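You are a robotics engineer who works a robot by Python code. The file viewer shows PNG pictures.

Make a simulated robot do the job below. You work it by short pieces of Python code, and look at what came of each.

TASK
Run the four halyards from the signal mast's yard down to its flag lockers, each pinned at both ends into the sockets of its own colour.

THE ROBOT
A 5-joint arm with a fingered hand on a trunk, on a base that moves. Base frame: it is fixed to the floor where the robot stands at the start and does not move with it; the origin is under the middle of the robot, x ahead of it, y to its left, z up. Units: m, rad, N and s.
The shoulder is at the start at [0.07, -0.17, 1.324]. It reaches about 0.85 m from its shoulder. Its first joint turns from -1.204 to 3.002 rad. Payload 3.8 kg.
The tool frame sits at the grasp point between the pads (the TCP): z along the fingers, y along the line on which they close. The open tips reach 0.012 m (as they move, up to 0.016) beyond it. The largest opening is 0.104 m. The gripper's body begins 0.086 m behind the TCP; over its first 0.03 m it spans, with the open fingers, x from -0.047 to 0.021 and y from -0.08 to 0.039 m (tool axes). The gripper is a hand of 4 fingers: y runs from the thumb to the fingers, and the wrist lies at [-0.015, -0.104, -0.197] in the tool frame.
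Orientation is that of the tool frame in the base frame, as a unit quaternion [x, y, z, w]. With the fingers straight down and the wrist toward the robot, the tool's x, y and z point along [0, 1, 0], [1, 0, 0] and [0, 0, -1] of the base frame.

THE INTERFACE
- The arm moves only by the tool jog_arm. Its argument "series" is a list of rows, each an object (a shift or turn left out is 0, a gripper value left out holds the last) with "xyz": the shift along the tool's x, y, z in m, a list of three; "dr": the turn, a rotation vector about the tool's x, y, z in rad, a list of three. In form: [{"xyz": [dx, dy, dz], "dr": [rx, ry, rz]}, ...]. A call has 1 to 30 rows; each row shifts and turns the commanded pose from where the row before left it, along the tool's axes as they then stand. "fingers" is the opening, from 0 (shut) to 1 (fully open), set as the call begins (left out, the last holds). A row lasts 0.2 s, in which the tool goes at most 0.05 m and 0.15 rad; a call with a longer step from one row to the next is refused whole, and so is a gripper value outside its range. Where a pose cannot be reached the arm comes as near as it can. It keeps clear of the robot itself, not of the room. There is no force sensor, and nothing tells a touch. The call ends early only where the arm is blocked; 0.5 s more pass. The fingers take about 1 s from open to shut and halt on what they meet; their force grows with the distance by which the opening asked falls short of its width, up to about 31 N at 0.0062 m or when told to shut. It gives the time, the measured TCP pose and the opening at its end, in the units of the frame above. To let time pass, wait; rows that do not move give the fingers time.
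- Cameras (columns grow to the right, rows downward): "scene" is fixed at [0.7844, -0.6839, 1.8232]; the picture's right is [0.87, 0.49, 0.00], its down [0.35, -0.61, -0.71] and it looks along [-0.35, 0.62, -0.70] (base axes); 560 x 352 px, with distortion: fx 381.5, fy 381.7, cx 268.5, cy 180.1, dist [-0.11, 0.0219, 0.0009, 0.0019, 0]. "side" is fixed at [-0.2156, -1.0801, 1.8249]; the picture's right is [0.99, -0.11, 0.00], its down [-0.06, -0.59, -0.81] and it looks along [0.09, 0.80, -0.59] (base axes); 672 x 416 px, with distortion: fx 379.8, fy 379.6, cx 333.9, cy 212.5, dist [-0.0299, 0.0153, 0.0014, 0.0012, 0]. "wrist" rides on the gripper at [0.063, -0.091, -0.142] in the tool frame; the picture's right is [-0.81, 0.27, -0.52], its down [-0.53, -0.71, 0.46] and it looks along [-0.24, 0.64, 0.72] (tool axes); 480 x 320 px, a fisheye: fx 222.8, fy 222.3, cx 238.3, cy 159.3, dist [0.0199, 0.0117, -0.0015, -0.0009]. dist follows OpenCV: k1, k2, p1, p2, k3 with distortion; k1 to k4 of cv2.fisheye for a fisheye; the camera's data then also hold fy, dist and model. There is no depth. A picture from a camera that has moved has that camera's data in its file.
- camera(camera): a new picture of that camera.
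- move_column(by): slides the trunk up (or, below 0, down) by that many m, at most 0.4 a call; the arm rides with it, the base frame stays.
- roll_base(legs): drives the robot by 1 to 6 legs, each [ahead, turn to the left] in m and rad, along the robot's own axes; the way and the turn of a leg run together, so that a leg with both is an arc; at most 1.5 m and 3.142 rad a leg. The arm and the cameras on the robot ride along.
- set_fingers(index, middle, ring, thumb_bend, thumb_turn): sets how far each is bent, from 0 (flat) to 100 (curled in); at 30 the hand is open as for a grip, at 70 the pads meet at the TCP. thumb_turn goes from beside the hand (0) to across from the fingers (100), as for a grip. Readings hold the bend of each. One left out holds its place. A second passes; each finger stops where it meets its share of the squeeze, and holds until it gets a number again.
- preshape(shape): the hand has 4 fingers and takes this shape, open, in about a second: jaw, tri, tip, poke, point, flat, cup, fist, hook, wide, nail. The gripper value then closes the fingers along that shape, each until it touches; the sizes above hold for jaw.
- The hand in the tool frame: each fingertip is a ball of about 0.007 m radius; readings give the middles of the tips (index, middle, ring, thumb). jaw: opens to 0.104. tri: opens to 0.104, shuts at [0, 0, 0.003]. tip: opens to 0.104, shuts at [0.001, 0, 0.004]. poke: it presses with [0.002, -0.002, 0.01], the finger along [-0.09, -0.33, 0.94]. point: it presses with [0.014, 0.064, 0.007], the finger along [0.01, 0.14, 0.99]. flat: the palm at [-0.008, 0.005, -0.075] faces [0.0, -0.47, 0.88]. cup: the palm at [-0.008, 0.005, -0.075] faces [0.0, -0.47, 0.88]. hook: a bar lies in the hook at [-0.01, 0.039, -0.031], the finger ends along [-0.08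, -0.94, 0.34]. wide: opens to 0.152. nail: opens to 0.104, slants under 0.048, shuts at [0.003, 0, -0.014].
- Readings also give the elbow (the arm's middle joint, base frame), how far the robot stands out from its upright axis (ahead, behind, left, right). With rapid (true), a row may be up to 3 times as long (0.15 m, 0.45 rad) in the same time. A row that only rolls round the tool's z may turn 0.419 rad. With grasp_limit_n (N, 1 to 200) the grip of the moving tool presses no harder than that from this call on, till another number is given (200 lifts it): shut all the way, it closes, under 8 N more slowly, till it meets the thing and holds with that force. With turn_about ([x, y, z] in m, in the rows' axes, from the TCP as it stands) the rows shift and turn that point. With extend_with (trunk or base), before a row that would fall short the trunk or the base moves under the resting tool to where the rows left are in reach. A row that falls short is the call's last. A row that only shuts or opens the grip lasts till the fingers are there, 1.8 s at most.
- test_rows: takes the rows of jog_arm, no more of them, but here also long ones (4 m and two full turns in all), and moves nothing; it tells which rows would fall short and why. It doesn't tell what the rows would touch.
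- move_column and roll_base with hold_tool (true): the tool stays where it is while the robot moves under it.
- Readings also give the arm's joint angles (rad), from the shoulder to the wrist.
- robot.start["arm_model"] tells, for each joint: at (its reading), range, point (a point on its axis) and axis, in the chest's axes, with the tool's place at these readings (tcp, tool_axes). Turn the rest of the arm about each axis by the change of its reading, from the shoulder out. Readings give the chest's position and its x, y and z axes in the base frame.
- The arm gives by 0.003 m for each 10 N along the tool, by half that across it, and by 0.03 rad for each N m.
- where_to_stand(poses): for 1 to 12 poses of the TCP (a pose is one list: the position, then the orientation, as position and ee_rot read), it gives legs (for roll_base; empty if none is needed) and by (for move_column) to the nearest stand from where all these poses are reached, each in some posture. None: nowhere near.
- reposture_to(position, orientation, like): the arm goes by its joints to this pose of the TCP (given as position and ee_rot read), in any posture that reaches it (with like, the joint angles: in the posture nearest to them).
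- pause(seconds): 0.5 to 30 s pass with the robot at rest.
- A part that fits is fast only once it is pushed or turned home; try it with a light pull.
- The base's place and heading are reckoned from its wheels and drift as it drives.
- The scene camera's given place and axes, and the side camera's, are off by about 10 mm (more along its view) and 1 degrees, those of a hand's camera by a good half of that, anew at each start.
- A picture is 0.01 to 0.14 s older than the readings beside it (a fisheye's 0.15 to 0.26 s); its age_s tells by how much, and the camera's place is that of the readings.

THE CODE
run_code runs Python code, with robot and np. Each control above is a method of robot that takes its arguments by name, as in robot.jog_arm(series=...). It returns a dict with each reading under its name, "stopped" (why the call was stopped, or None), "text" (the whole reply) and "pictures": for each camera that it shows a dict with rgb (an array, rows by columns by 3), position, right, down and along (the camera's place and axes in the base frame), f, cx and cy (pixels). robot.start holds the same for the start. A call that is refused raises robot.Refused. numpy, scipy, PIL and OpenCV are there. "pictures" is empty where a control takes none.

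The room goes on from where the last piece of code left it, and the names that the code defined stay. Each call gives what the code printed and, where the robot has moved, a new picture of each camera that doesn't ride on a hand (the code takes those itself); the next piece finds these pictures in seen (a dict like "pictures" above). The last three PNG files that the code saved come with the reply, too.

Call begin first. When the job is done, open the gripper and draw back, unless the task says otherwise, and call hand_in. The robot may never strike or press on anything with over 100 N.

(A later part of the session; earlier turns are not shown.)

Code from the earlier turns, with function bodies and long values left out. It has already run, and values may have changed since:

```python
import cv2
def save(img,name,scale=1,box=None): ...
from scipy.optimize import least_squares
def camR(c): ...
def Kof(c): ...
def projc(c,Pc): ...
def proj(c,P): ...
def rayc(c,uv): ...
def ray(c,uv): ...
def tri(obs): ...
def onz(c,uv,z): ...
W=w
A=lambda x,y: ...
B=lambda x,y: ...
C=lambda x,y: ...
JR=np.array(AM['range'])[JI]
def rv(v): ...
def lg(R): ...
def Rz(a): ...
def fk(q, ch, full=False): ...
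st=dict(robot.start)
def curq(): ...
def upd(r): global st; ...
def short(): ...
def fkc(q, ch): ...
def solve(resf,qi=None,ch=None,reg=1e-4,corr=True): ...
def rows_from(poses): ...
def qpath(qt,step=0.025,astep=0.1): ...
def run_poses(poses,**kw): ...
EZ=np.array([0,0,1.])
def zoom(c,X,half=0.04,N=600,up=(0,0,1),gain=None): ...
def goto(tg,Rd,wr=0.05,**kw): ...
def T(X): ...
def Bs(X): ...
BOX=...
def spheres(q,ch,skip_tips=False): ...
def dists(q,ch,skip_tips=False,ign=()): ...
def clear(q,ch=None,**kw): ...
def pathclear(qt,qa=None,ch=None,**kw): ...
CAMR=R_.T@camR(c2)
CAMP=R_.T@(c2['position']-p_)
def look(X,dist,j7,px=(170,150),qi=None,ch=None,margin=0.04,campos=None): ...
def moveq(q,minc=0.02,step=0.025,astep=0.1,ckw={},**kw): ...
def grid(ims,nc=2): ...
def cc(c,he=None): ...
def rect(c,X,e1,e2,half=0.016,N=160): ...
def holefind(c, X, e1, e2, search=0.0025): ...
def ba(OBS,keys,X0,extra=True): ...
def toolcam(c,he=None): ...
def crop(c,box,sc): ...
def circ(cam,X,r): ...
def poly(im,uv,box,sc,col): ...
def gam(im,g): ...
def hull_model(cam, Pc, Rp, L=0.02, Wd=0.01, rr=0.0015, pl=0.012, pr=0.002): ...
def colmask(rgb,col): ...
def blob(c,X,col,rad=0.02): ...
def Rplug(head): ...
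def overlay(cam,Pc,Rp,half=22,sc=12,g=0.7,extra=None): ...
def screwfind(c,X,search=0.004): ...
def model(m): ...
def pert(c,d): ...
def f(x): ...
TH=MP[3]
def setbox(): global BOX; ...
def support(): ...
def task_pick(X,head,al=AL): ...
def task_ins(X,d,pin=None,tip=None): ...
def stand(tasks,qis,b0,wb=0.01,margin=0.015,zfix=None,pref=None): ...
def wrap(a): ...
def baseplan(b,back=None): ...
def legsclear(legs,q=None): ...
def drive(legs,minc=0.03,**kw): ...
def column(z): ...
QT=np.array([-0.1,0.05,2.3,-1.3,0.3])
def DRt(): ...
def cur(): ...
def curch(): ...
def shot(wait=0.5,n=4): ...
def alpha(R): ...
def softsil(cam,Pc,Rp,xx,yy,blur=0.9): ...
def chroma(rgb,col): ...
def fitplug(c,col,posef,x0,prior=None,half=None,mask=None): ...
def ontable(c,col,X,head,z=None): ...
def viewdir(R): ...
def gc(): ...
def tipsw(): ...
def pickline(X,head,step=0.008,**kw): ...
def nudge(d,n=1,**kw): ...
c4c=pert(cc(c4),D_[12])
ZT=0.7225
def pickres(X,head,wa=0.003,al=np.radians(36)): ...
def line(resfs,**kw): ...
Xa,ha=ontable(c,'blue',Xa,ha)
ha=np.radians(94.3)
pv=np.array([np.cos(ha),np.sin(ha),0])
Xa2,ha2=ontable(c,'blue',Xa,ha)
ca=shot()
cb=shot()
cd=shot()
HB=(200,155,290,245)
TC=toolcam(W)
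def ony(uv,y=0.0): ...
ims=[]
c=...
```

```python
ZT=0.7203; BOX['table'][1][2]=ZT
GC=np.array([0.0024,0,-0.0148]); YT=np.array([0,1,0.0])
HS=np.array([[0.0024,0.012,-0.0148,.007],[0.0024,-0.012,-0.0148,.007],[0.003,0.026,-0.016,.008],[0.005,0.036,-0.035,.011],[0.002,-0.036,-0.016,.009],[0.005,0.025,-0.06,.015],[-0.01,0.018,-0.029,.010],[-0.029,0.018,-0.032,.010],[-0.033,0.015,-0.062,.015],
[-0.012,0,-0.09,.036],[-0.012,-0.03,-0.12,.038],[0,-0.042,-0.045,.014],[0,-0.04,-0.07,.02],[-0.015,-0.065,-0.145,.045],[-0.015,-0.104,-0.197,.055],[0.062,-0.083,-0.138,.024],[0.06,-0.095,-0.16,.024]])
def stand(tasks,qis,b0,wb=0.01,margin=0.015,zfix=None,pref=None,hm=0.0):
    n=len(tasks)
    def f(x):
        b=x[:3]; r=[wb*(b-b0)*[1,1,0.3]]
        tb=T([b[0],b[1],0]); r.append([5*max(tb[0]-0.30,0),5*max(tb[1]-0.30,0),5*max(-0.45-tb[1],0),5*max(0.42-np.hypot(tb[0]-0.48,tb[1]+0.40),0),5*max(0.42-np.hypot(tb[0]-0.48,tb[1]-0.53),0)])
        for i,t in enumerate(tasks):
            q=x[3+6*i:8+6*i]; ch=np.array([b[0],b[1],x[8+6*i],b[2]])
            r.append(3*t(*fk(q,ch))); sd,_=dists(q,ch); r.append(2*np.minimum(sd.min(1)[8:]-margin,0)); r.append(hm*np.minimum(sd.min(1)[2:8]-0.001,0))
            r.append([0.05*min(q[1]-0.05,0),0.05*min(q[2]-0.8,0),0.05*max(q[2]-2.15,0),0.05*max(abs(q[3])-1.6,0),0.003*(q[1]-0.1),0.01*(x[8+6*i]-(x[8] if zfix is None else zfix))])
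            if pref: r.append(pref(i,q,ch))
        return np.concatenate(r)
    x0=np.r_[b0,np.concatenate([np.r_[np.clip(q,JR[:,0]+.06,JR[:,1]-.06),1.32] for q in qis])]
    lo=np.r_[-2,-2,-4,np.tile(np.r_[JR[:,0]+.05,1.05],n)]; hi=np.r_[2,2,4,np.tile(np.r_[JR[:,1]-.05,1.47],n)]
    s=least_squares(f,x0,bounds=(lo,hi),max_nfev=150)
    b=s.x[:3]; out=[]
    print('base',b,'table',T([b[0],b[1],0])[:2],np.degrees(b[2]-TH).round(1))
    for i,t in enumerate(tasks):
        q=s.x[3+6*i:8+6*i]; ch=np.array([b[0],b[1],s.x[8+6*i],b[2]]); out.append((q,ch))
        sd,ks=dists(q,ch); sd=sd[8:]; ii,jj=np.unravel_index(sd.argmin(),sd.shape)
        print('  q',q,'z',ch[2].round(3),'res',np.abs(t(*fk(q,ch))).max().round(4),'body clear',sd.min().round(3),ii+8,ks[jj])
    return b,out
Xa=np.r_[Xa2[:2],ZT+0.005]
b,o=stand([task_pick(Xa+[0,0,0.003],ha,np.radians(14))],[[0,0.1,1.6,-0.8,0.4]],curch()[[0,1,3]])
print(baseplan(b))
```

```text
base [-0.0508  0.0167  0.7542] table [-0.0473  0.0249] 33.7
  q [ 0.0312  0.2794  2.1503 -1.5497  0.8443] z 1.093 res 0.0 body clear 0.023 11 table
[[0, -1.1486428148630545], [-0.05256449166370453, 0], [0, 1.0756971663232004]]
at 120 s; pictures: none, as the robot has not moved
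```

```python
b,o=stand([task_pick(Xa+[0,0,0.003],ha,np.radians(14))],[[0,0.1,1.6,-0.8,0.4]],curch()[[0,1,3]],wb=np.array([1,1,0.001]),zfix=1.25)
print(baseplan(b))
for hd in (0.6,0.65,0.7,0.75):
  for z in (1.1,1.2,1.3):
    ch=np.array([0,0,z,hd]); q,res=solve(pickres(Xa+[0,0,0.003],ha,0.0003),ch=ch,qi=[0,0.1,1.8,-0.8,0.6]); print(hd,z,q,np.abs(res[:6]).max().round(4),round(alpha(fk(q,ch)[1]),1))
```

```text
base [-0.0022 -0.0001  1.1628] table [-0.0022  0.0003] 57.1
  q [-0.5297  0.7775  2.2374 -1.3417  1.7007] z 1.154 res 0.0006 body clear 0.023 11 table
[[0, 0.3356307178875526]]
0.6 1.1 [-0.0599 -0.0398  2.1746 -1.3265  0.6761] 0.0 28.3
0.6 1.2 [-0.1348 -0.0336  1.8872 -0.9691  0.6734] 0.0 27.8
0.6 1.3 [-0.1048 -0.0263  1.5063 -0.6212  0.676 ] 0.0 27.4
0.65 1.1 [-0.0773  0.0312  2.2    -1.3442  0.7535] 0.0 27.2
0.65 1.2 [-0.1594  0.0263  1.9106 -0.9682  0.7562] 0.0 27.7
0.65 1.3 [-0.1309  0.0205  1.5278 -0.6112  0.7542] 0.0 28.0
0.7 1.1 [-0.0974  0.1039  2.2244 -1.3638  0.8327] 0.0 26.0
0.7 1.2 [-0.1879  0.0885  1.9324 -0.9637  0.844 ] 0.0 27.8
0.7 1.3 [-0.1598  0.0686  1.5465 -0.5952  0.8372] 0.0 28.8
0.75 1.1 [-0.1201  0.1781  2.2476 -1.3859  0.9131] 0.0 24.7
0.75 1.2 [-0.221   0.1532  1.9523 -0.9538  0.9382] 0.0 28.0
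0.75 1.3 [-0.192   0.1181  1.5614 -0.5704  0.9265] 0.0 29.9
at 120 s; pictures: none, as the robot has not moved
```

```python
b,o=stand([task_pick(Xa+[0,0,0.003],ha,np.radians(14))],[[0,0.1,1.6,-0.8,0.4]],curch()[[0,1,3]],wb=0.002,zfix=1.28)
legs=baseplan(b); print(legs)
def tuck(z=1.32):
    if curch()[2]<z: column(z)
    moveq(QT,step=0.04,astep=0.14)
nudge([0,0,0.06],3)
tuck(); short()
drive(legs)
```

```text
base [-0.0675  0.0906  0.5303] table [-0.0516  0.1005] 20.9
  q [-0.0116  0.1179  1.5412 -0.854   0.5802] z 1.28 res 0.0 body clear 0.023 11 table
[[0, 1.3783187859695882], [0.11235816368181077, 0], [0, -1.6751665187829934]]
t 124.3 p [0.4356 0.235  0.9611] q [-0.099  0.051  2.302 -1.295  0.3  ] ch [ 0.0008 -0.0012  1.3192  0.8271] w 0.0001 stop None
legs [[0.0, 1.378], [0.112, 0.0], [0.0, -1.675]] (np.float64(0.1064), 4, 'glass') [-0.0658  0.0893  1.3192  0.5303]
t 132.8 p [0.4175 0.1861 0.9612] q [-0.101  0.052  2.3   -1.295  0.3  ] ch [-0.068   0.0927  1.3186  0.5244] w 0.0001 stop None
at 133 s; pictures: scene, side
```

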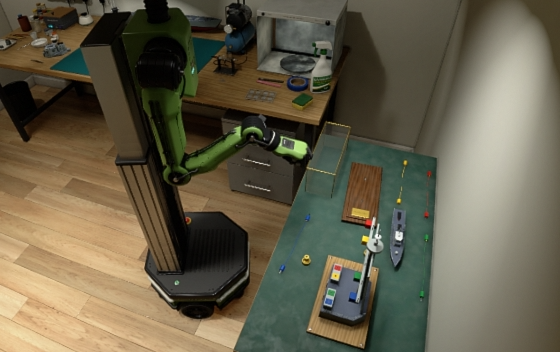

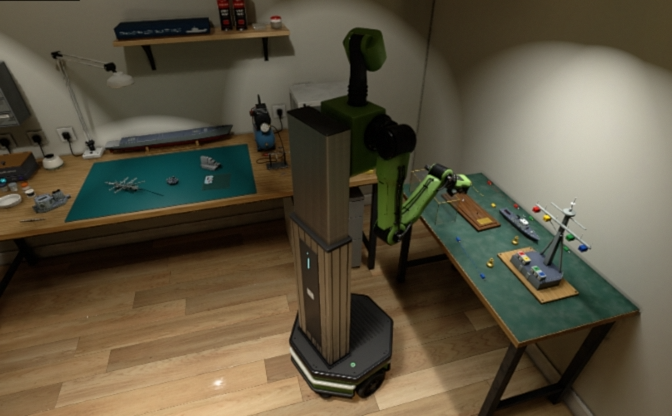

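```python
def pickres(X,head,wa=0.0003,al=np.radians(14)):
    pv=np.array([np.cos(head),np.sin(head),0]); yv=np.cross(-EZ,pv)
    return lambda p,R:np.r_[p+R@GC-X,0.1*(R@YT-yv),wa*(np.arctan2(R[:,2]@pv,-R[2,2])-al)]
upd(robot.jog_arm(series=[{}],fingers=0.26))
column(1.28)
q,res=solve(pickres(Xa+[0,0,0.003],ha),qi=o[0][0]); print(q,res,alpha(fk(q,curch())[1]))
vd=viewdir(fk(q,curch())[1])
q,res=solve(pickres(Xa+0.05*vd,ha),qi=q); print(q,res,pathclear(q))
moveq(q); short()
c=shot(); Xa,ha=ontable(c,'blue',Xa,ha); print(Xa,np.degrees(ha))
save(c['rgb'],'b.png',2)
save(overlay(c,Xa,Rplug(ha),35,10),'a.png')
```

```text
[-0.0106  0.1139  1.537  -0.849   0.573 ] [-0.  0.  0.  0. -0.  0. -0.] 14.007127808356195
[-0.0847  0.0909  1.7479 -0.9716  0.5833] [ 0. -0. -0. -0.  0. -0.  0.] (np.float64(0.0397), 4, 'table')
t 137.0 p [0.4393 0.1749 0.7518] q [-0.089  0.091  1.747 -0.963  0.583] ch [-0.0669  0.0912  1.2813  0.5256] w 0.0271 stop None
[0.4669 0.1678 0.7253] 94.59633789098854
at 137 s; pictures: scene, side, b.png, a.png
```

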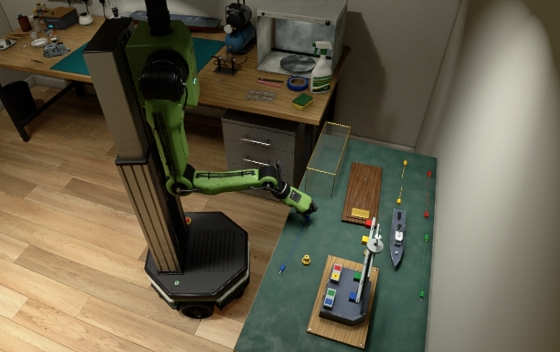

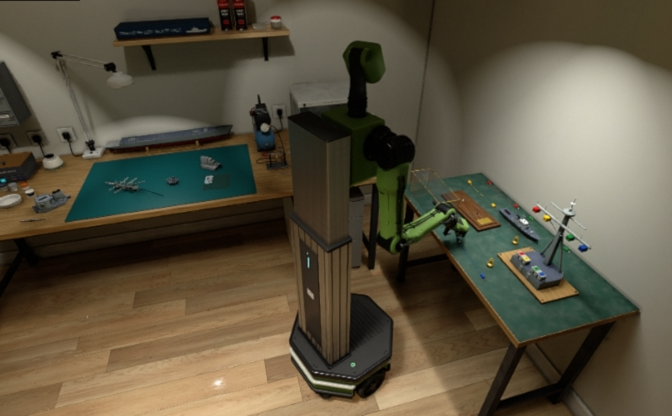

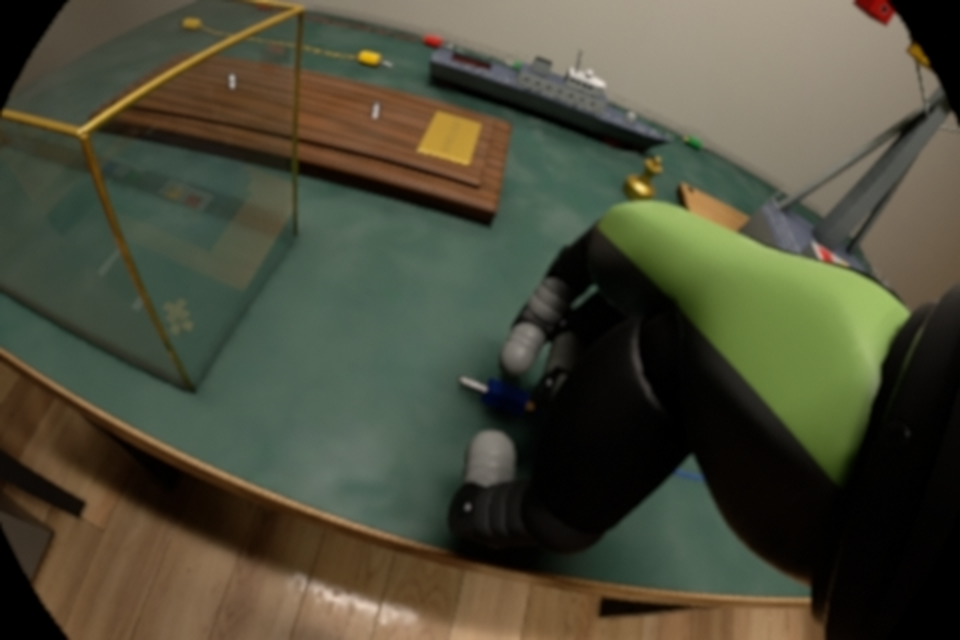

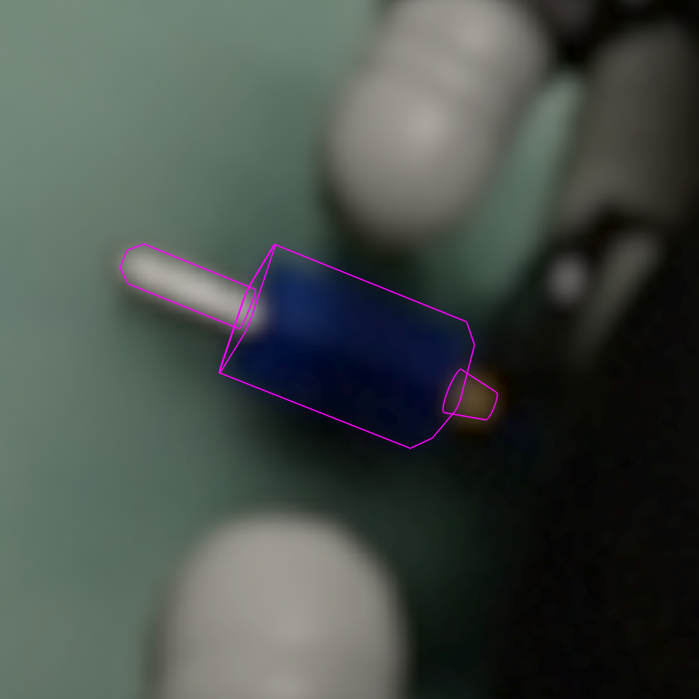

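```python
def fkz():
    p,R=fk(curq(),curch()); return p+R@GC
pv=np.array([np.cos(ha),np.sin(ha),0])
pickline(np.r_[Xa[:2],ZT+0.025]-0.002*pv,ha)
pickline(np.r_[Xa[:2],ZT+0.013]-0.002*pv,ha,0.004); short(); print(tipsw(),alpha(cur()[1]))
c=shot(); 
z0=fkz()[2]
for i in range(9):
    nudge([0,0,-0.001]); tw=tipsw()
    print(i,gc(),round(fkz()[2]-(z0-0.001*(i+1)),4),tw[:,2],st['fingertips'][0],st['fingertips'][3],curq(),round(curch()[2],4),st['stopped'])
    if fkz()[2]-(z0-0.001*(i+1))>0.0014: break
c5=shot(); save(np.hstack([overlay(x,Xa,Rplug(ha),35,10,g=0.55) for x in (c,c5)]),'a.png')
```

```text
t 139.8 p [0.4658 0.1667 0.7197] q [-0.009  0.117  1.559 -0.88   0.571] ch [-0.0669  0.0912  1.2813  0.5256] w 0.0271 stop None
[[0.4873 0.1679 0.7338]
 [0.4434 0.1635 0.7349]] 13.583805539010813
0 [0.467  0.1638 0.7323] 0.0006 [0.7315 0.7326] [0.0028, 0.0215, -0.0139] [0.0022, -0.0226, -0.015] [-0.01   0.119  1.557 -0.874  0.572] 1.2813 None
1 [0.4657 0.1639 0.7314] -0.0001 [0.7306 0.7317] [0.0028, 0.0215, -0.0139] [0.0022, -0.0226, -0.015] [-0.01   0.119  1.552 -0.871  0.572] 1.2813 None
2 [0.4665 0.1626 0.7316] -0.0002 [0.7307 0.7317] [0.0028, 0.0215, -0.0139] [0.0022, -0.0226, -0.015] [-0.01   0.119  1.548 -0.867  0.572] 1.2813 None
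3 [0.4666 0.1627 0.7316] 0.0008 [0.7308 0.7319] [0.0028, 0.0215, -0.0139] [0.0022, -0.0226, -0.015] [-0.01   0.119  1.548 -0.867  0.572] 1.2813 None
4 [0.466  0.1631 0.729 ] 0.0002 [0.7281 0.7291] [0.0028, 0.0215, -0.0139] [0.0022, -0.0226, -0.015] [-0.01   0.119  1.543 -0.864  0.572] 1.2813 None
5 [0.467  0.1649 0.7285] 0.0002 [0.7277 0.7288] [0.0028, 0.0215, -0.0139] [0.0022, -0.0226, -0.015] [-0.007  0.117  1.536 -0.859  0.571] 1.2813 None
6 [0.4667 0.1647 0.7282] 0.0008 [0.7274 0.7284] [0.0028, 0.0215, -0.0139] [0.0022, -0.0226, -0.015] [-0.007  0.117  1.534 -0.855  0.571] 1.2813 None
7 [0.4667 0.1647 0.728 ] 0.0011 [0.7273 0.7282] [0.0015, 0.0194, -0.0143] [0.0022, -0.0226, -0.015] [-0.007  0.117  1.532 -0.855  0.571] 1.2814 None
8 [0.4666 0.1651 0.7289] 0.0021 [0.7282 0.7296] [0.0023, 0.0208, -0.0141] [0.0027, -0.0211, -0.0154] [-0.007  0.117  1.532 -0.855  0.569] 1.2814 None
at 145 s; pictures: scene, side, a.png
```

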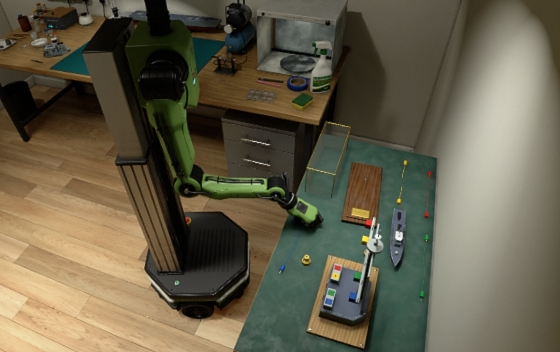

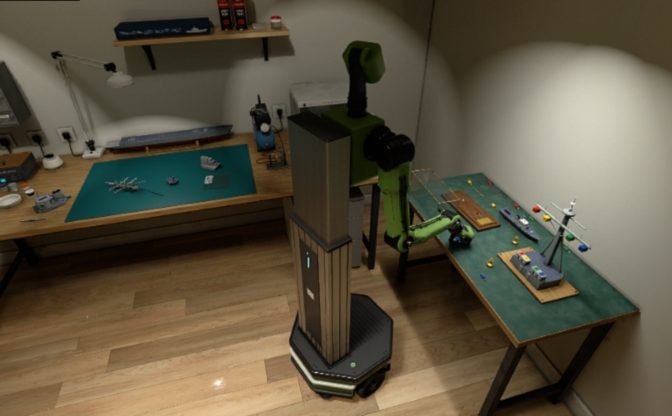

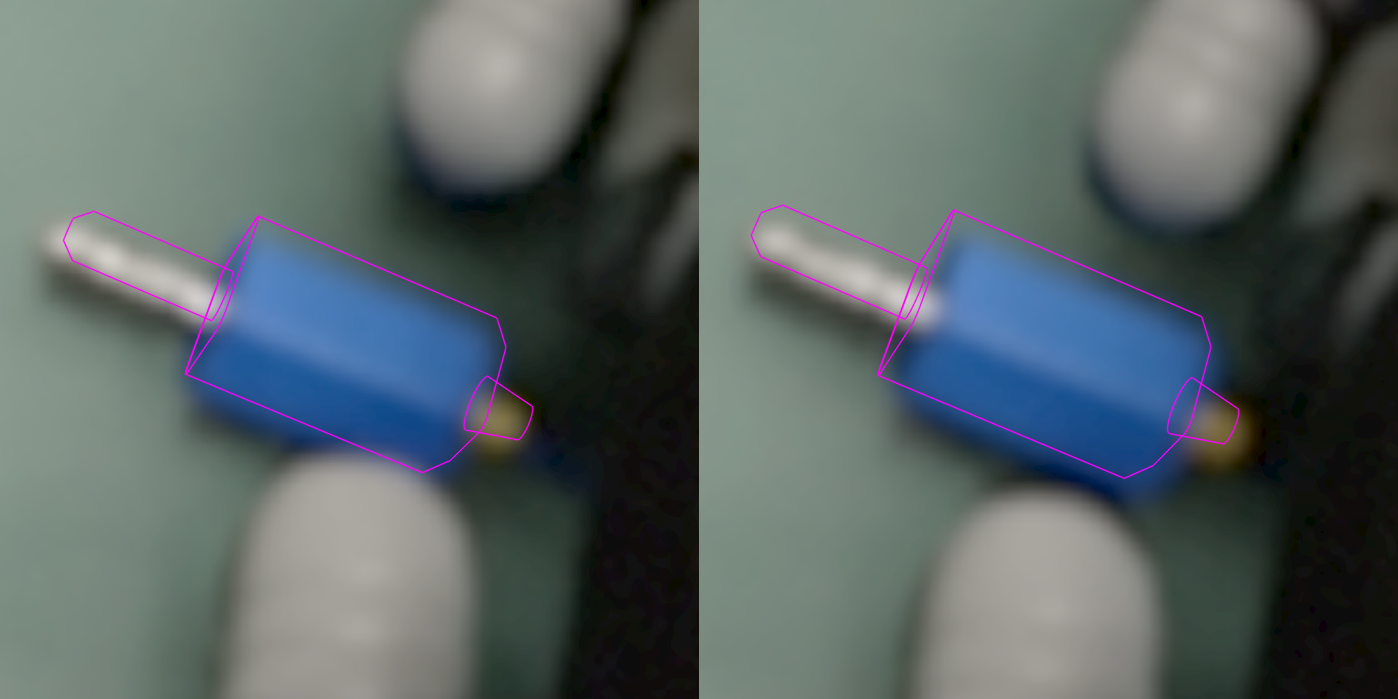

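```python
nudge([0,0,0.001])
upd(robot.jog_arm(series=[{}],fingers=0.0,grasp_limit_n=5)); print(st['width'],st['fingertips'],st['bend'],tipsw())
ca=shot()
nudge([0,0,0.016],2); print(st['width'],st['fingertips'],tipsw())
cb=shot()
upd(robot.jog_arm(series=[{}]*3,fingers=0.0,grasp_limit_n=15)); print(st['width'],st['fingertips'],tipsw())
cd=shot()
HB=(210,160,290,240)
save(np.hstack([gam(crop(x,HB,6),0.6) for x in (ca,cb,cd)]),'a.png')
```

```text
0.0152 [[0.0029, 0.0131, -0.0122], [-0.0097, -0.0033, -0.047], [-0.0249, -0.0068, -0.055], [0.0031, -0.0165, -0.0141]] [74.0, 93.0, 95.0, 50.0, 100.0] [[0.4797 0.1675 0.7266]
 [0.4502 0.1649 0.7286]]
0.0065 [[0.0029, 0.0094, -0.0131], [-0.0089, -0.003, -0.0554], [-0.0255, -0.0053, -0.0622], [0.0032, -0.0127, -0.0145]] [[0.4748 0.1657 0.7401]
 [0.4528 0.1639 0.7416]]
0.0048 [[0.0029, 0.0094, -0.0131], [-0.0091, -0.0029, -0.0573], [-0.0241, -0.005, -0.0644], [0.0032, -0.0127, -0.0145]] [[0.475  0.1654 0.7404]
 [0.453  0.1637 0.7419]]
at 150 s; pictures: scene, side, a.png
```

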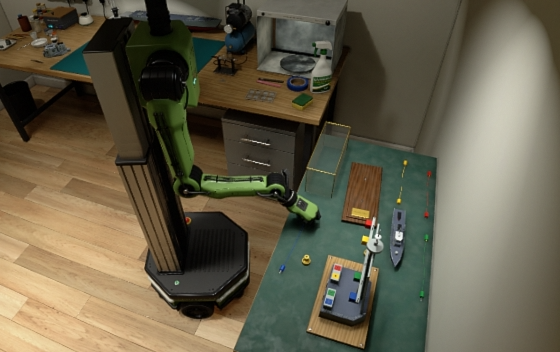

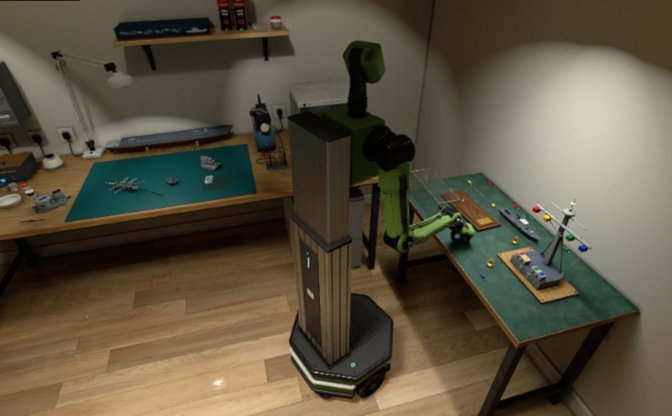

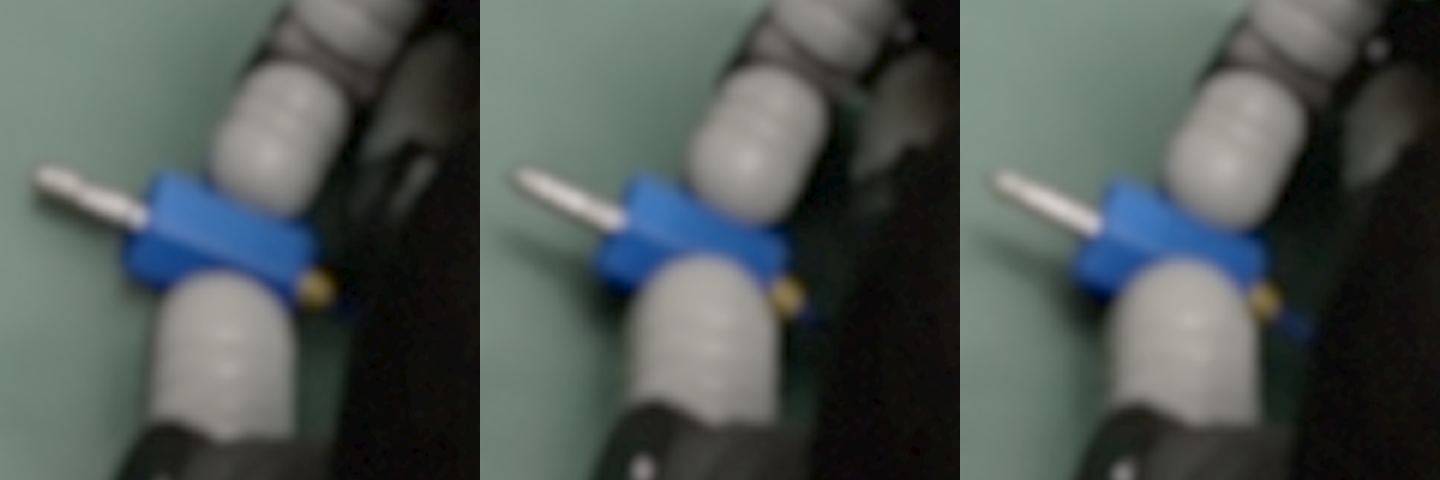

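```python
PL,PW,PP,PR=0.021,0.0102,0.0124,0.002
def Rhand(al,be=0.,ga=0.):
    Rb=np.array([[np.cos(al),0,np.sin(al)],[0,1,0],[-np.sin(al),0,np.cos(al)]]).T
    return Rb@Rz(be)@rv([ga,0,0])
def keyfit(c,tip,fer,base=None,sb=0.05,sy=0.0004):
    ft=np.array(c['st']['fingertips']); mid=ft[[0,3]].mean(0)
    def f(x):
        Rp=Rhand(x[3],x[4]); X=x[:3]
        r=[(proj(TC,X+Rp[:,0]*(PL/2+PP-0.0015))[0]-tip)/0.3]
        if fer is not None: r.append((proj(TC,X-Rp[:,0]*(PL/2+0.002))[0]-fer)/0.4)
        if base is not None: r.append((proj(TC,X+Rp[:,0]*(PL/2))[0]-base)/0.5)
        return np.r_[np.concatenate(r),((mid-X)@Rp[:,1])/sy,x[4]/sb]
    s=least_squares(f,np.r_[mid,0.2,0],x_scale=[1e-3]*3+[.05,.05]); x=s.x; Rp=Rhand(x[3],x[4])
    print('centre',x[:3],'rel',Rp.T@(x[:3]-mid),'al,be',np.degrees(x[3:]),'res',s.fun.round(1))
    return x[:3],Rp
def hview(c,X=None,Rp=None,box=(210,165,280,225),sc=14,g=0.6,grid_=False):
    im=gam(crop(c,box,sc),g)
    if X is not None:
        for h in hull_model(TC,X,Rp): poly(im,h,box,sc,(255,0,255))
    return im
px=lambda x,y:np.array([210+x/6,160+y/6])
keyfit(ca,px(45,181),px(316,289))
Xh,Rh=keyfit(cd,px(1004-960,182),px(1266-960,301))
cd=shot(n=10)
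save(hview(cd,Xh,Rh),'a.png'); save(hview(cd),'b.png')
```

```text
centre [ 0.0047 -0.0025 -0.0122] rel [ 0.0023 -0.0005  0.0017] al,be [18.3771  0.949 ] res [ 1.4  0.4 -1.7 -1.3  1.2  0.3]
centre [ 0.0039 -0.0021 -0.0093] rel [ 0.002  -0.0005  0.004 ] al,be [15.9902  2.5895] res [ 1.6  0.6 -1.8 -1.6  1.3  0.9]
at 150 s; pictures: scene, side, a.png, b.png
```

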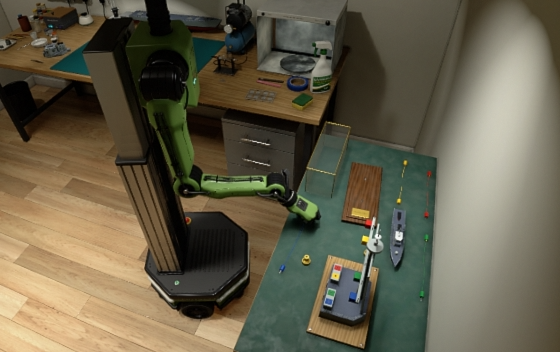

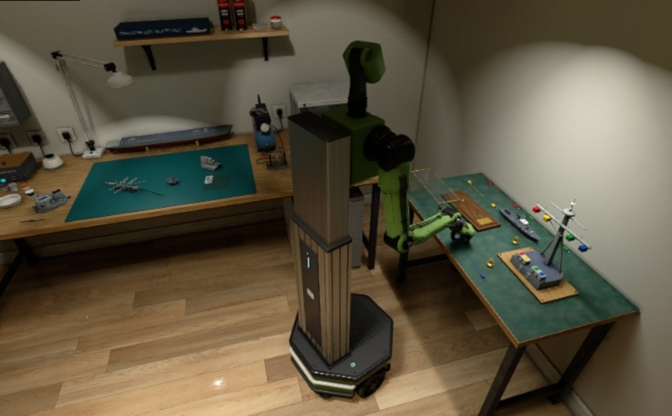

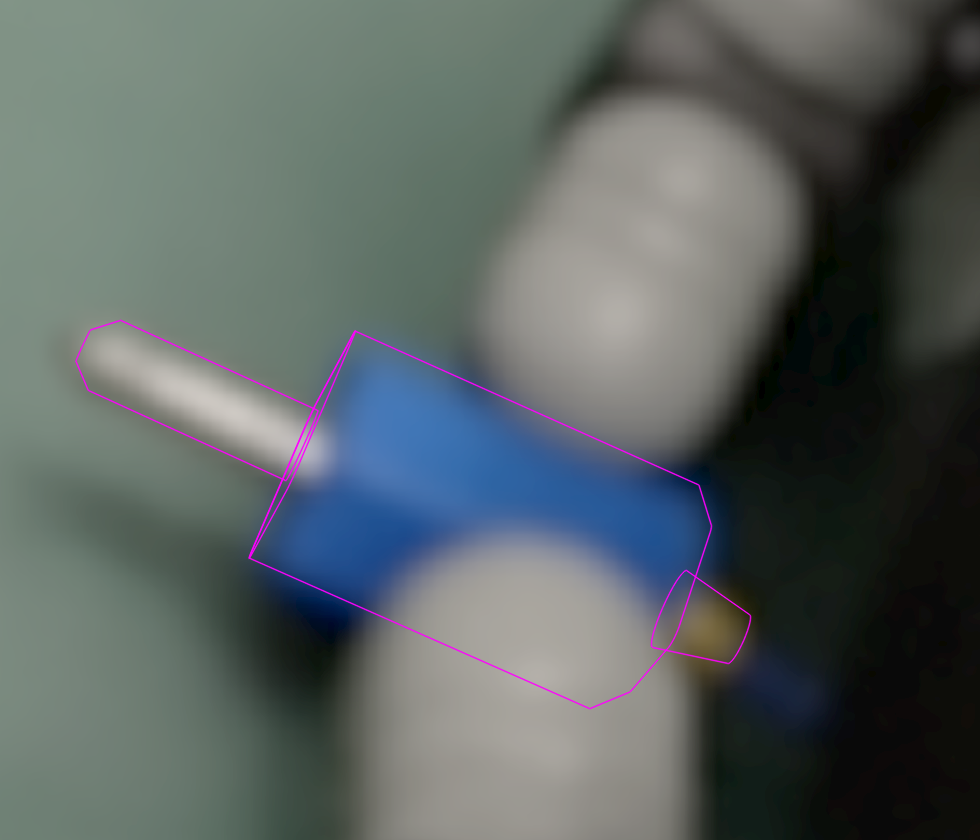

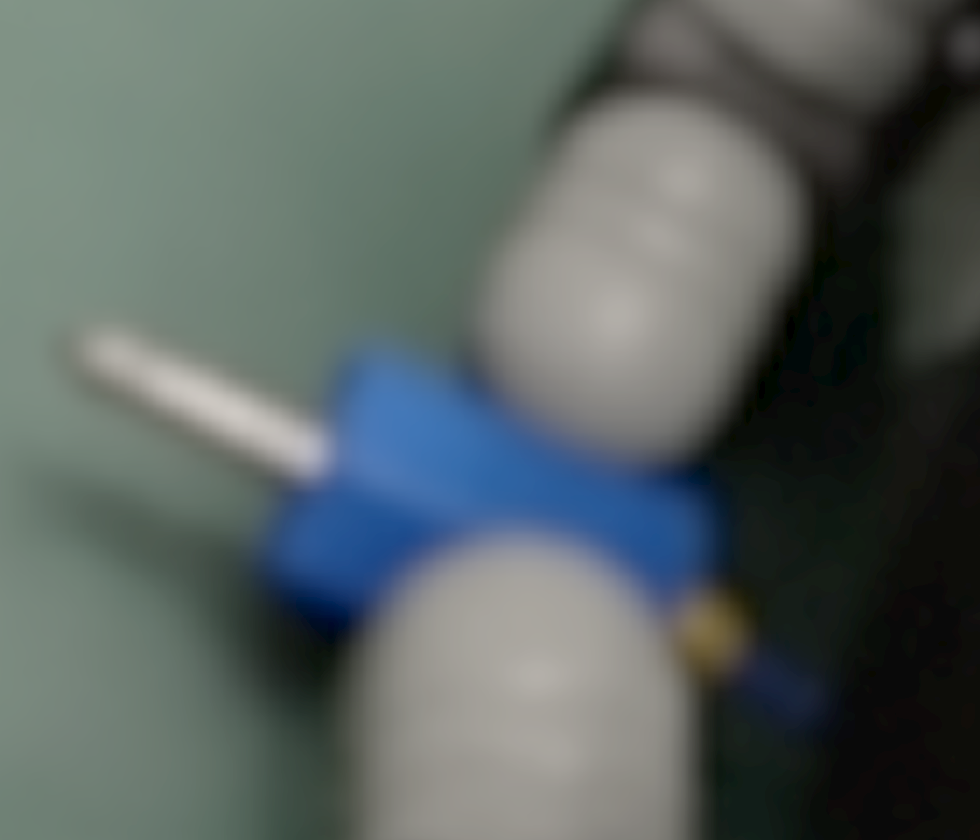

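```python
def holdres(X,Rd,wr=0.02):
    return lambda p,R:np.r_[p+R@GC-X,wr*lg(Rd.T@R)]
def carry(X,step=0.015,Rd=None,wr=0.004,**kw):
    a=gc(); Rd=cur()[1] if Rd is None else Rd; n=max(1,int(np.ceil(np.linalg.norm(X-a)/step)))
    return line([holdres(a+(X-a)*s_,Rd,wr) for s_ in np.linspace(0,1,n+1)[1:]],**kw)
carry(np.array([0.467,0.14,0.80])); short()
carry(np.array([0.48,0.0,0.93])); short()
c6=shot()
carry(np.array([0.49,-0.03,1.0])); short()
c7=shot(1.0)
save(np.hstack([c6['rgb'],c7['rgb']]),'a.png',1.5); save(hview(c7),'b.png')
```

```text
t 151.8 p [0.4678 0.1401 0.7855] q [-0.049  0.187  1.824 -1.105  0.618] ch [-0.067   0.0911  1.2813  0.5256] w 0.0001 stop None
t 155.3 p [0.4839 0.0032 0.9144] q [-0.52   1.084  2.187 -0.803  1.546] ch [-0.0669  0.0911  1.2813  0.5257] w 0.0001 stop None
t 157.4 p [ 0.4954 -0.0299  0.9859] q [-0.642  1.581  2.375 -1.218  2.039] ch [-0.0667  0.0916  1.281   0.5256] w 0.0001 stop None
at 158 s; pictures: scene, side, a.png, b.png
```

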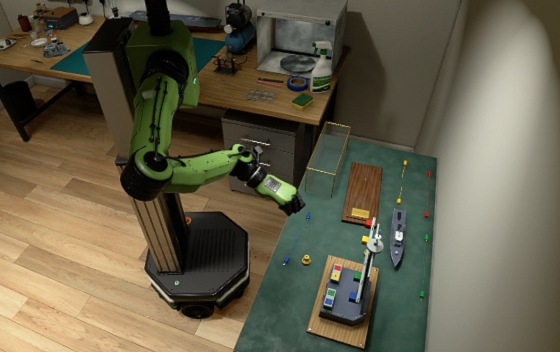

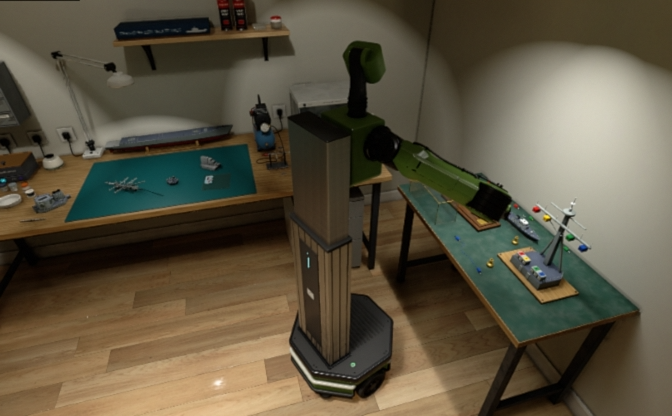

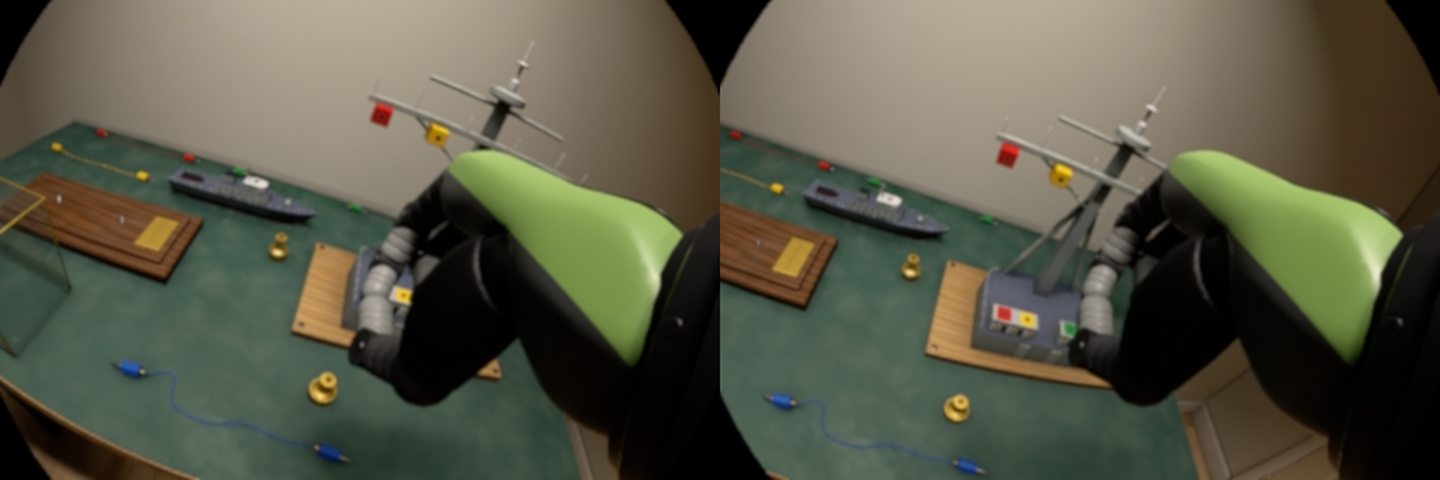

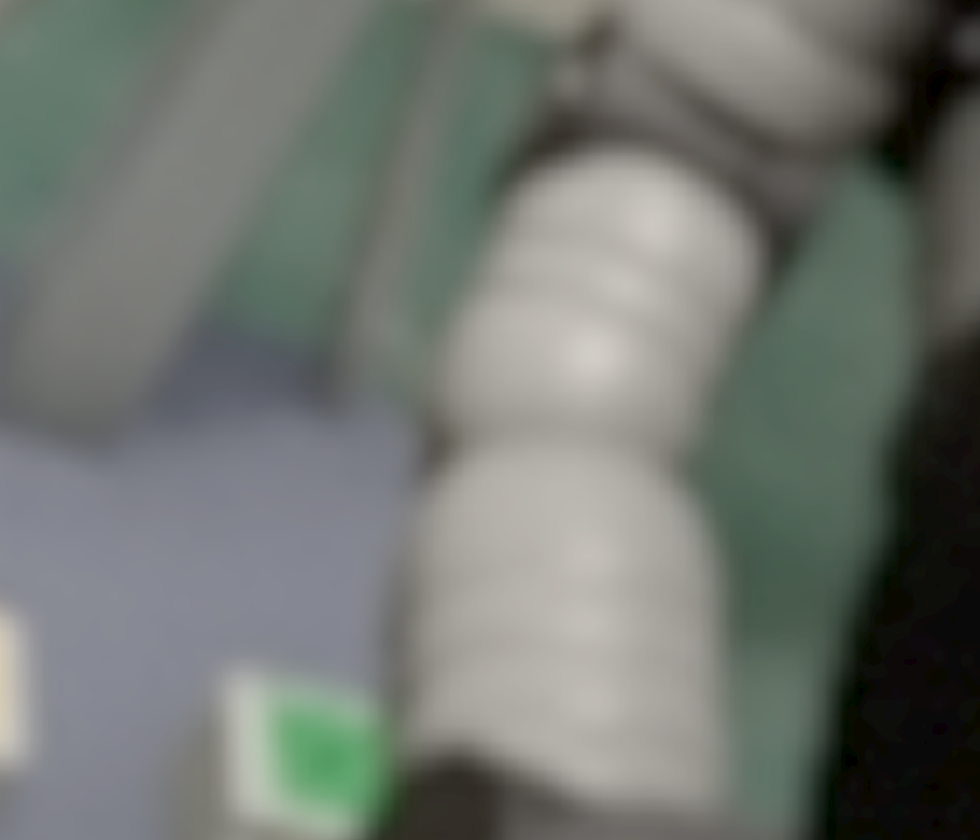

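```python
Xa,ha=ontable(c6,'blue',Xa-[0,0.02,0],ha); print(Xa,np.degrees(ha))
Xb=np.array([0.4816,-0.066,ZT+0.005])
moveq(np.array([-0.3,0.4,2.1,-1.0,0.6]),step=0.04,astep=0.14); short()
def look2(X,campos,qi,ch=None,margin=0.025):
    ch=curch() if ch is None else ch
    def f(q):
        p,R=fk(q,ch); cp=p+R@CAMP; d=(R@CAMR).T@(X-cp); uv=projc(W,d)[0]
        sd,_=dists(q,ch)
        return np.r_[cp-campos,0.002*max(0,50-uv[0]),0.002*max(0,uv[0]-190),0.002*max(0,45-uv[1]),0.002*max(0,uv[1]-275),5*np.minimum(sd.min(1)-margin,0),0.003*(q-qi)]
    s=least_squares(f,np.clip(qi,JR[:,0]+.06,JR[:,1]-.06),bounds=(JR[:,0]+.05,JR[:,1]-.05))
    p,R=fk(s.x,ch); cp=p+R@CAMP
    return s.x,cp-X,projc(W,(R@CAMR).T@(X-cp))[0],clear(s.x,ch)
oa=look2(Xa,Xa+[-0.015,-0.08,0.05],np.array([-0.1,0.2,1.5,-0.3,-0.6])); print(oa,pathclear(oa[0]))
ob=look2(Xb,Xb+[-0.01,-0.08,0.05],np.array([-0.1,0.7,1.5,-0.3,0.0])); print(ob,pathclear(ob[0]))
```

```text
[0.4657 0.1775 0.7253] 110.02740669046761
t 160.7 p [0.4403 0.0698 0.8275] q [-0.3    0.401  2.101 -1.002  0.597] ch [-0.0668  0.0893  1.2796  0.5257] w 0.0001 stop None
(array([ 0.1159,  0.2399,  1.1704,  0.0291, -0.3958]), array([-0.0327, -0.0731,  0.051 ]), array([48.8481, 43.739 ]), (np.float64(0.0249), 4, 'table')) (np.float64(0.0249), 4, 'table')
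(array([-0.0801,  0.6625,  0.9527,  0.6952, -0.1835]), array([-0.0349, -0.0756,  0.0461]), array([48.6135, 43.3944]), (np.float64(0.03), 15, 'table')) (np.float64(0.0001), 4, 'brass1')
at 161 s; pictures: scene, side
```

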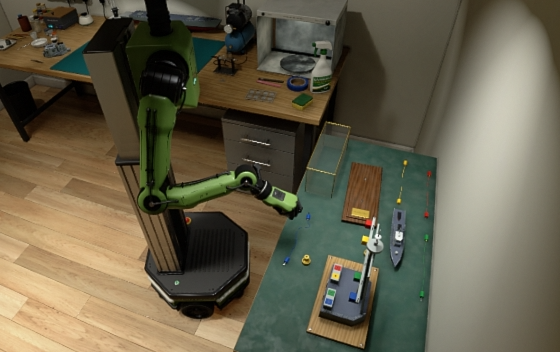

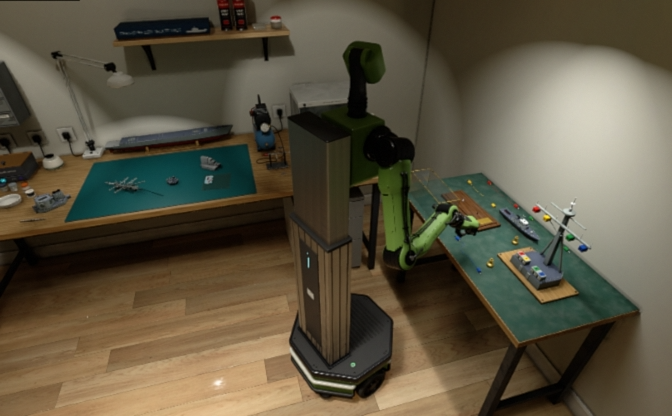

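```python
moveq(oa[0],step=0.02); short()
c8=shot(n=10)
Xa_,ha_=ontable(c8,'blue',Xa,ha); print(Xa_,np.degrees(ha_))
d=Xa_-c8['position']; print(np.linalg.norm(d),np.degrees(np.arcsin(d[2]/np.linalg.norm(d))),np.degrees(np.arctan2(d[1],d[0])))
save(c8['rgb'],'a.png',2); save(zoom(c8,Xa_,0.02,800,gain=0.65)[0],'b.png')
```

```text
t 163.7 p [0.6109 0.1265 0.7619] q [ 0.117  0.241  1.171  0.026 -0.396] ch [-0.0674  0.0922  1.2801  0.5256] w 0.0001 stop None
[0.4647 0.1764 0.7253] 101.17025889556689
0.08552967858954773 -37.22907141570019 69.52631564218755
at 164 s; pictures: scene, side, a.png, b.png
```

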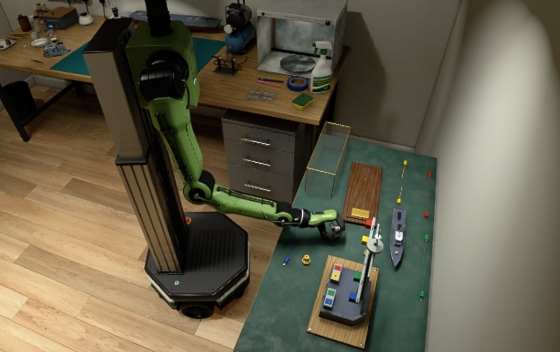

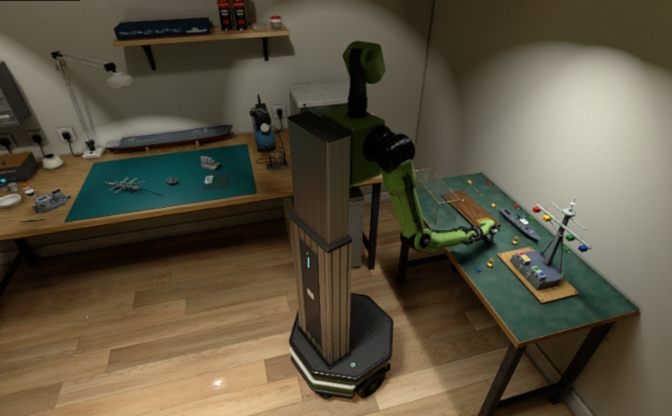

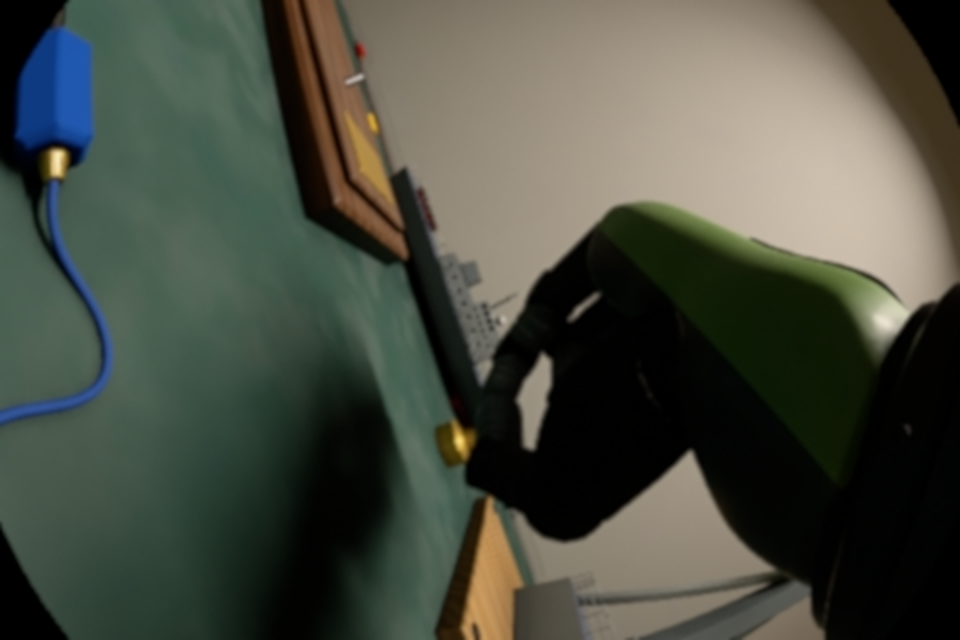

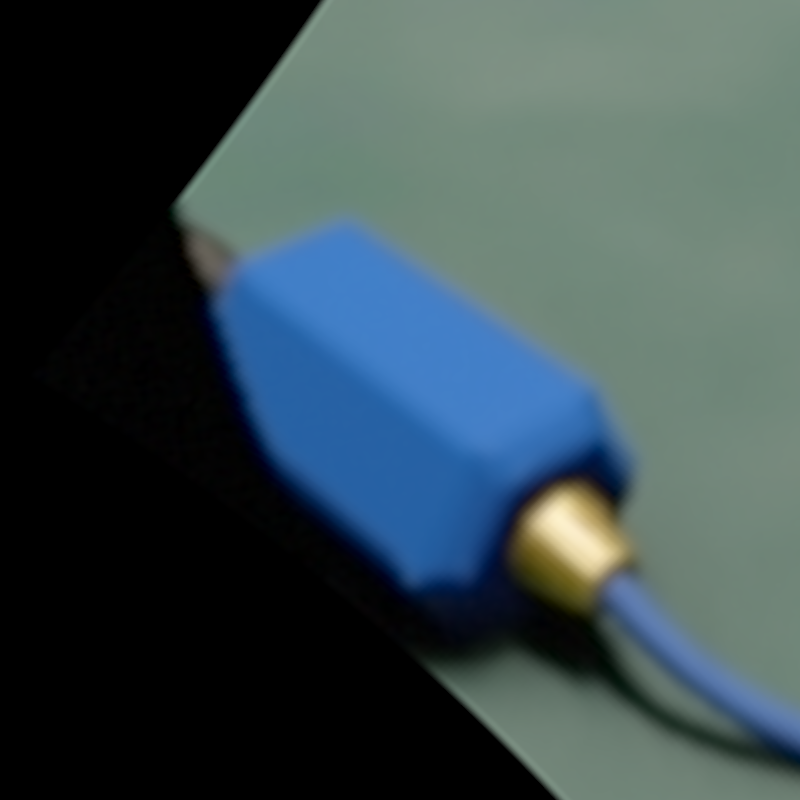

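```python
PL,PP,PRAD=0.021,0.0125,0.007
def hull_model(cam,Pc,Rp):
    t=np.arange(6)*np.pi/3; hx=np.c_[np.cos(t),np.sin(t)]*PRAD
    t=np.linspace(0,2*np.pi,24,endpoint=False); ci=np.c_[np.cos(t),np.sin(t)]
    ring=lambda x,s:np.c_[np.full(len(s),x),s]
    body=np.vstack([ring(PL/2,hx),ring(-PL/2+0.002,hx),ring(-PL/2,hx*0.72)])
    pin=np.vstack([ring(PL/2,ci*0.002),ring(PL/2+PP-0.0012,ci*0.002),ring(PL/2+PP,ci*0.0009)])
    fer=np.vstack([ring(-PL/2,ci*0.003),ring(-PL/2-0.004,ci*0.0018)])
    out=[]
    for Q in (body,pin,fer):
        uv=proj(cam,Pc+Q@Rp.T).astype(np.float32); h=cv2.convexHull(uv)[:,0]; out.append(np.vstack([h,h[:1]]))
    uv=proj(cam,Pc+ring(PL/2,hx)@Rp.T); out.append(np.vstack([uv,uv[:1]]))
    return out
def ontable(c,col,X,head,z=None):
    z=ZT+0.006 if z is None else z
    X=onz(c,blob(c,X,col,0.022),z)
    pf=lambda x:(np.array([x[0],x[1],z]),Rplug(x[2]))
    x=fitplug(c,col,pf,np.r_[X[:2],head]); x=fitplug(c,col,pf,x)
    return pf(x)[0],x[2]
def line(resfs,minc=0.008,**kw):
    q=curq(); ch=curch(); poses=[]; last=fkc(q,ch)
    for rf in resfs:
        qn,res=solve(rf,qi=q)
        if np.abs(res[:3]).max()>0.002: raise Exception(f'cannot reach {res} {qn}')
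        sd,ks=dists(qn,ch); sd=sd[8:]
        if sd.min()<minc: raise Exception(f'body clearance {sd.min()} {np.unravel_index(sd.argmin(),sd.shape)} {ks} {qn}')
        pn=fkc(qn,ch); n=int(np.ceil(max(np.linalg.norm(pn[0]-last[0])/0.04,np.linalg.norm(lg(last[1].T@pn[1]))/0.1,0.01)))
        for s_ in np.linspace(0,1,n+1)[1:]: poses.append(fkc(q+(qn-q)*s_,ch))
        q=qn; last=pn
    r=run_poses(poses,**kw)
    e=poses[-1][0]-cur()[0]
    if np.linalg.norm(e)>0.004: print('  line off',e)
    return poses[-1]
X4,h4=ontable(c4c,'blue',Xb,np.radians(-87)); print(X4,np.degrees(h4))
i1=overlay(c4c,X4,Rplug(h4),60,5)
moveq(np.array([-0.15,0.15,1.85,-0.9,0.3]),step=0.03); short()
c=shot(); Xa,ha=ontable(c,'blue',Xa_,np.radians(105)); print(Xa,np.degrees(ha))
save(np.hstack([i1,overlay(c,Xa,Rplug(ha),30,10)]),'a.png'); save(c['rgb'],'b.png',2)
b,o=stand([task_pick(Xa+[0,0,0.002],ha,np.radians(15))],[[0,0.1,1.6,-0.8,0.4]],curch()[[0,1,3]],wb=0.003,zfix=1.28); print(baseplan(b))
```

```text
[ 0.4815 -0.0657  0.7263] -86.80010530496118
t 166.6 p [0.4467 0.1461 0.7736] q [-0.148  0.15   1.85  -0.902  0.305] ch [-0.0678  0.0921  1.2801  0.5256] w 0.0001 stop None
[0.4651 0.1734 0.7263] 104.9148183955027
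base [-0.006   0.0262  0.6819] table [-0.0016  0.0269] 29.6
  q [-0.1314  0.0842  1.6606 -0.8434  0.5505] z 1.281 res 0.0 body clear 0.023 11 table
[[0, -1.3448069270567928], [0.09015886421395927, 0], [0, 1.5011445619364547]]
at 167 s; pictures: scene, side, a.png, b.png
```

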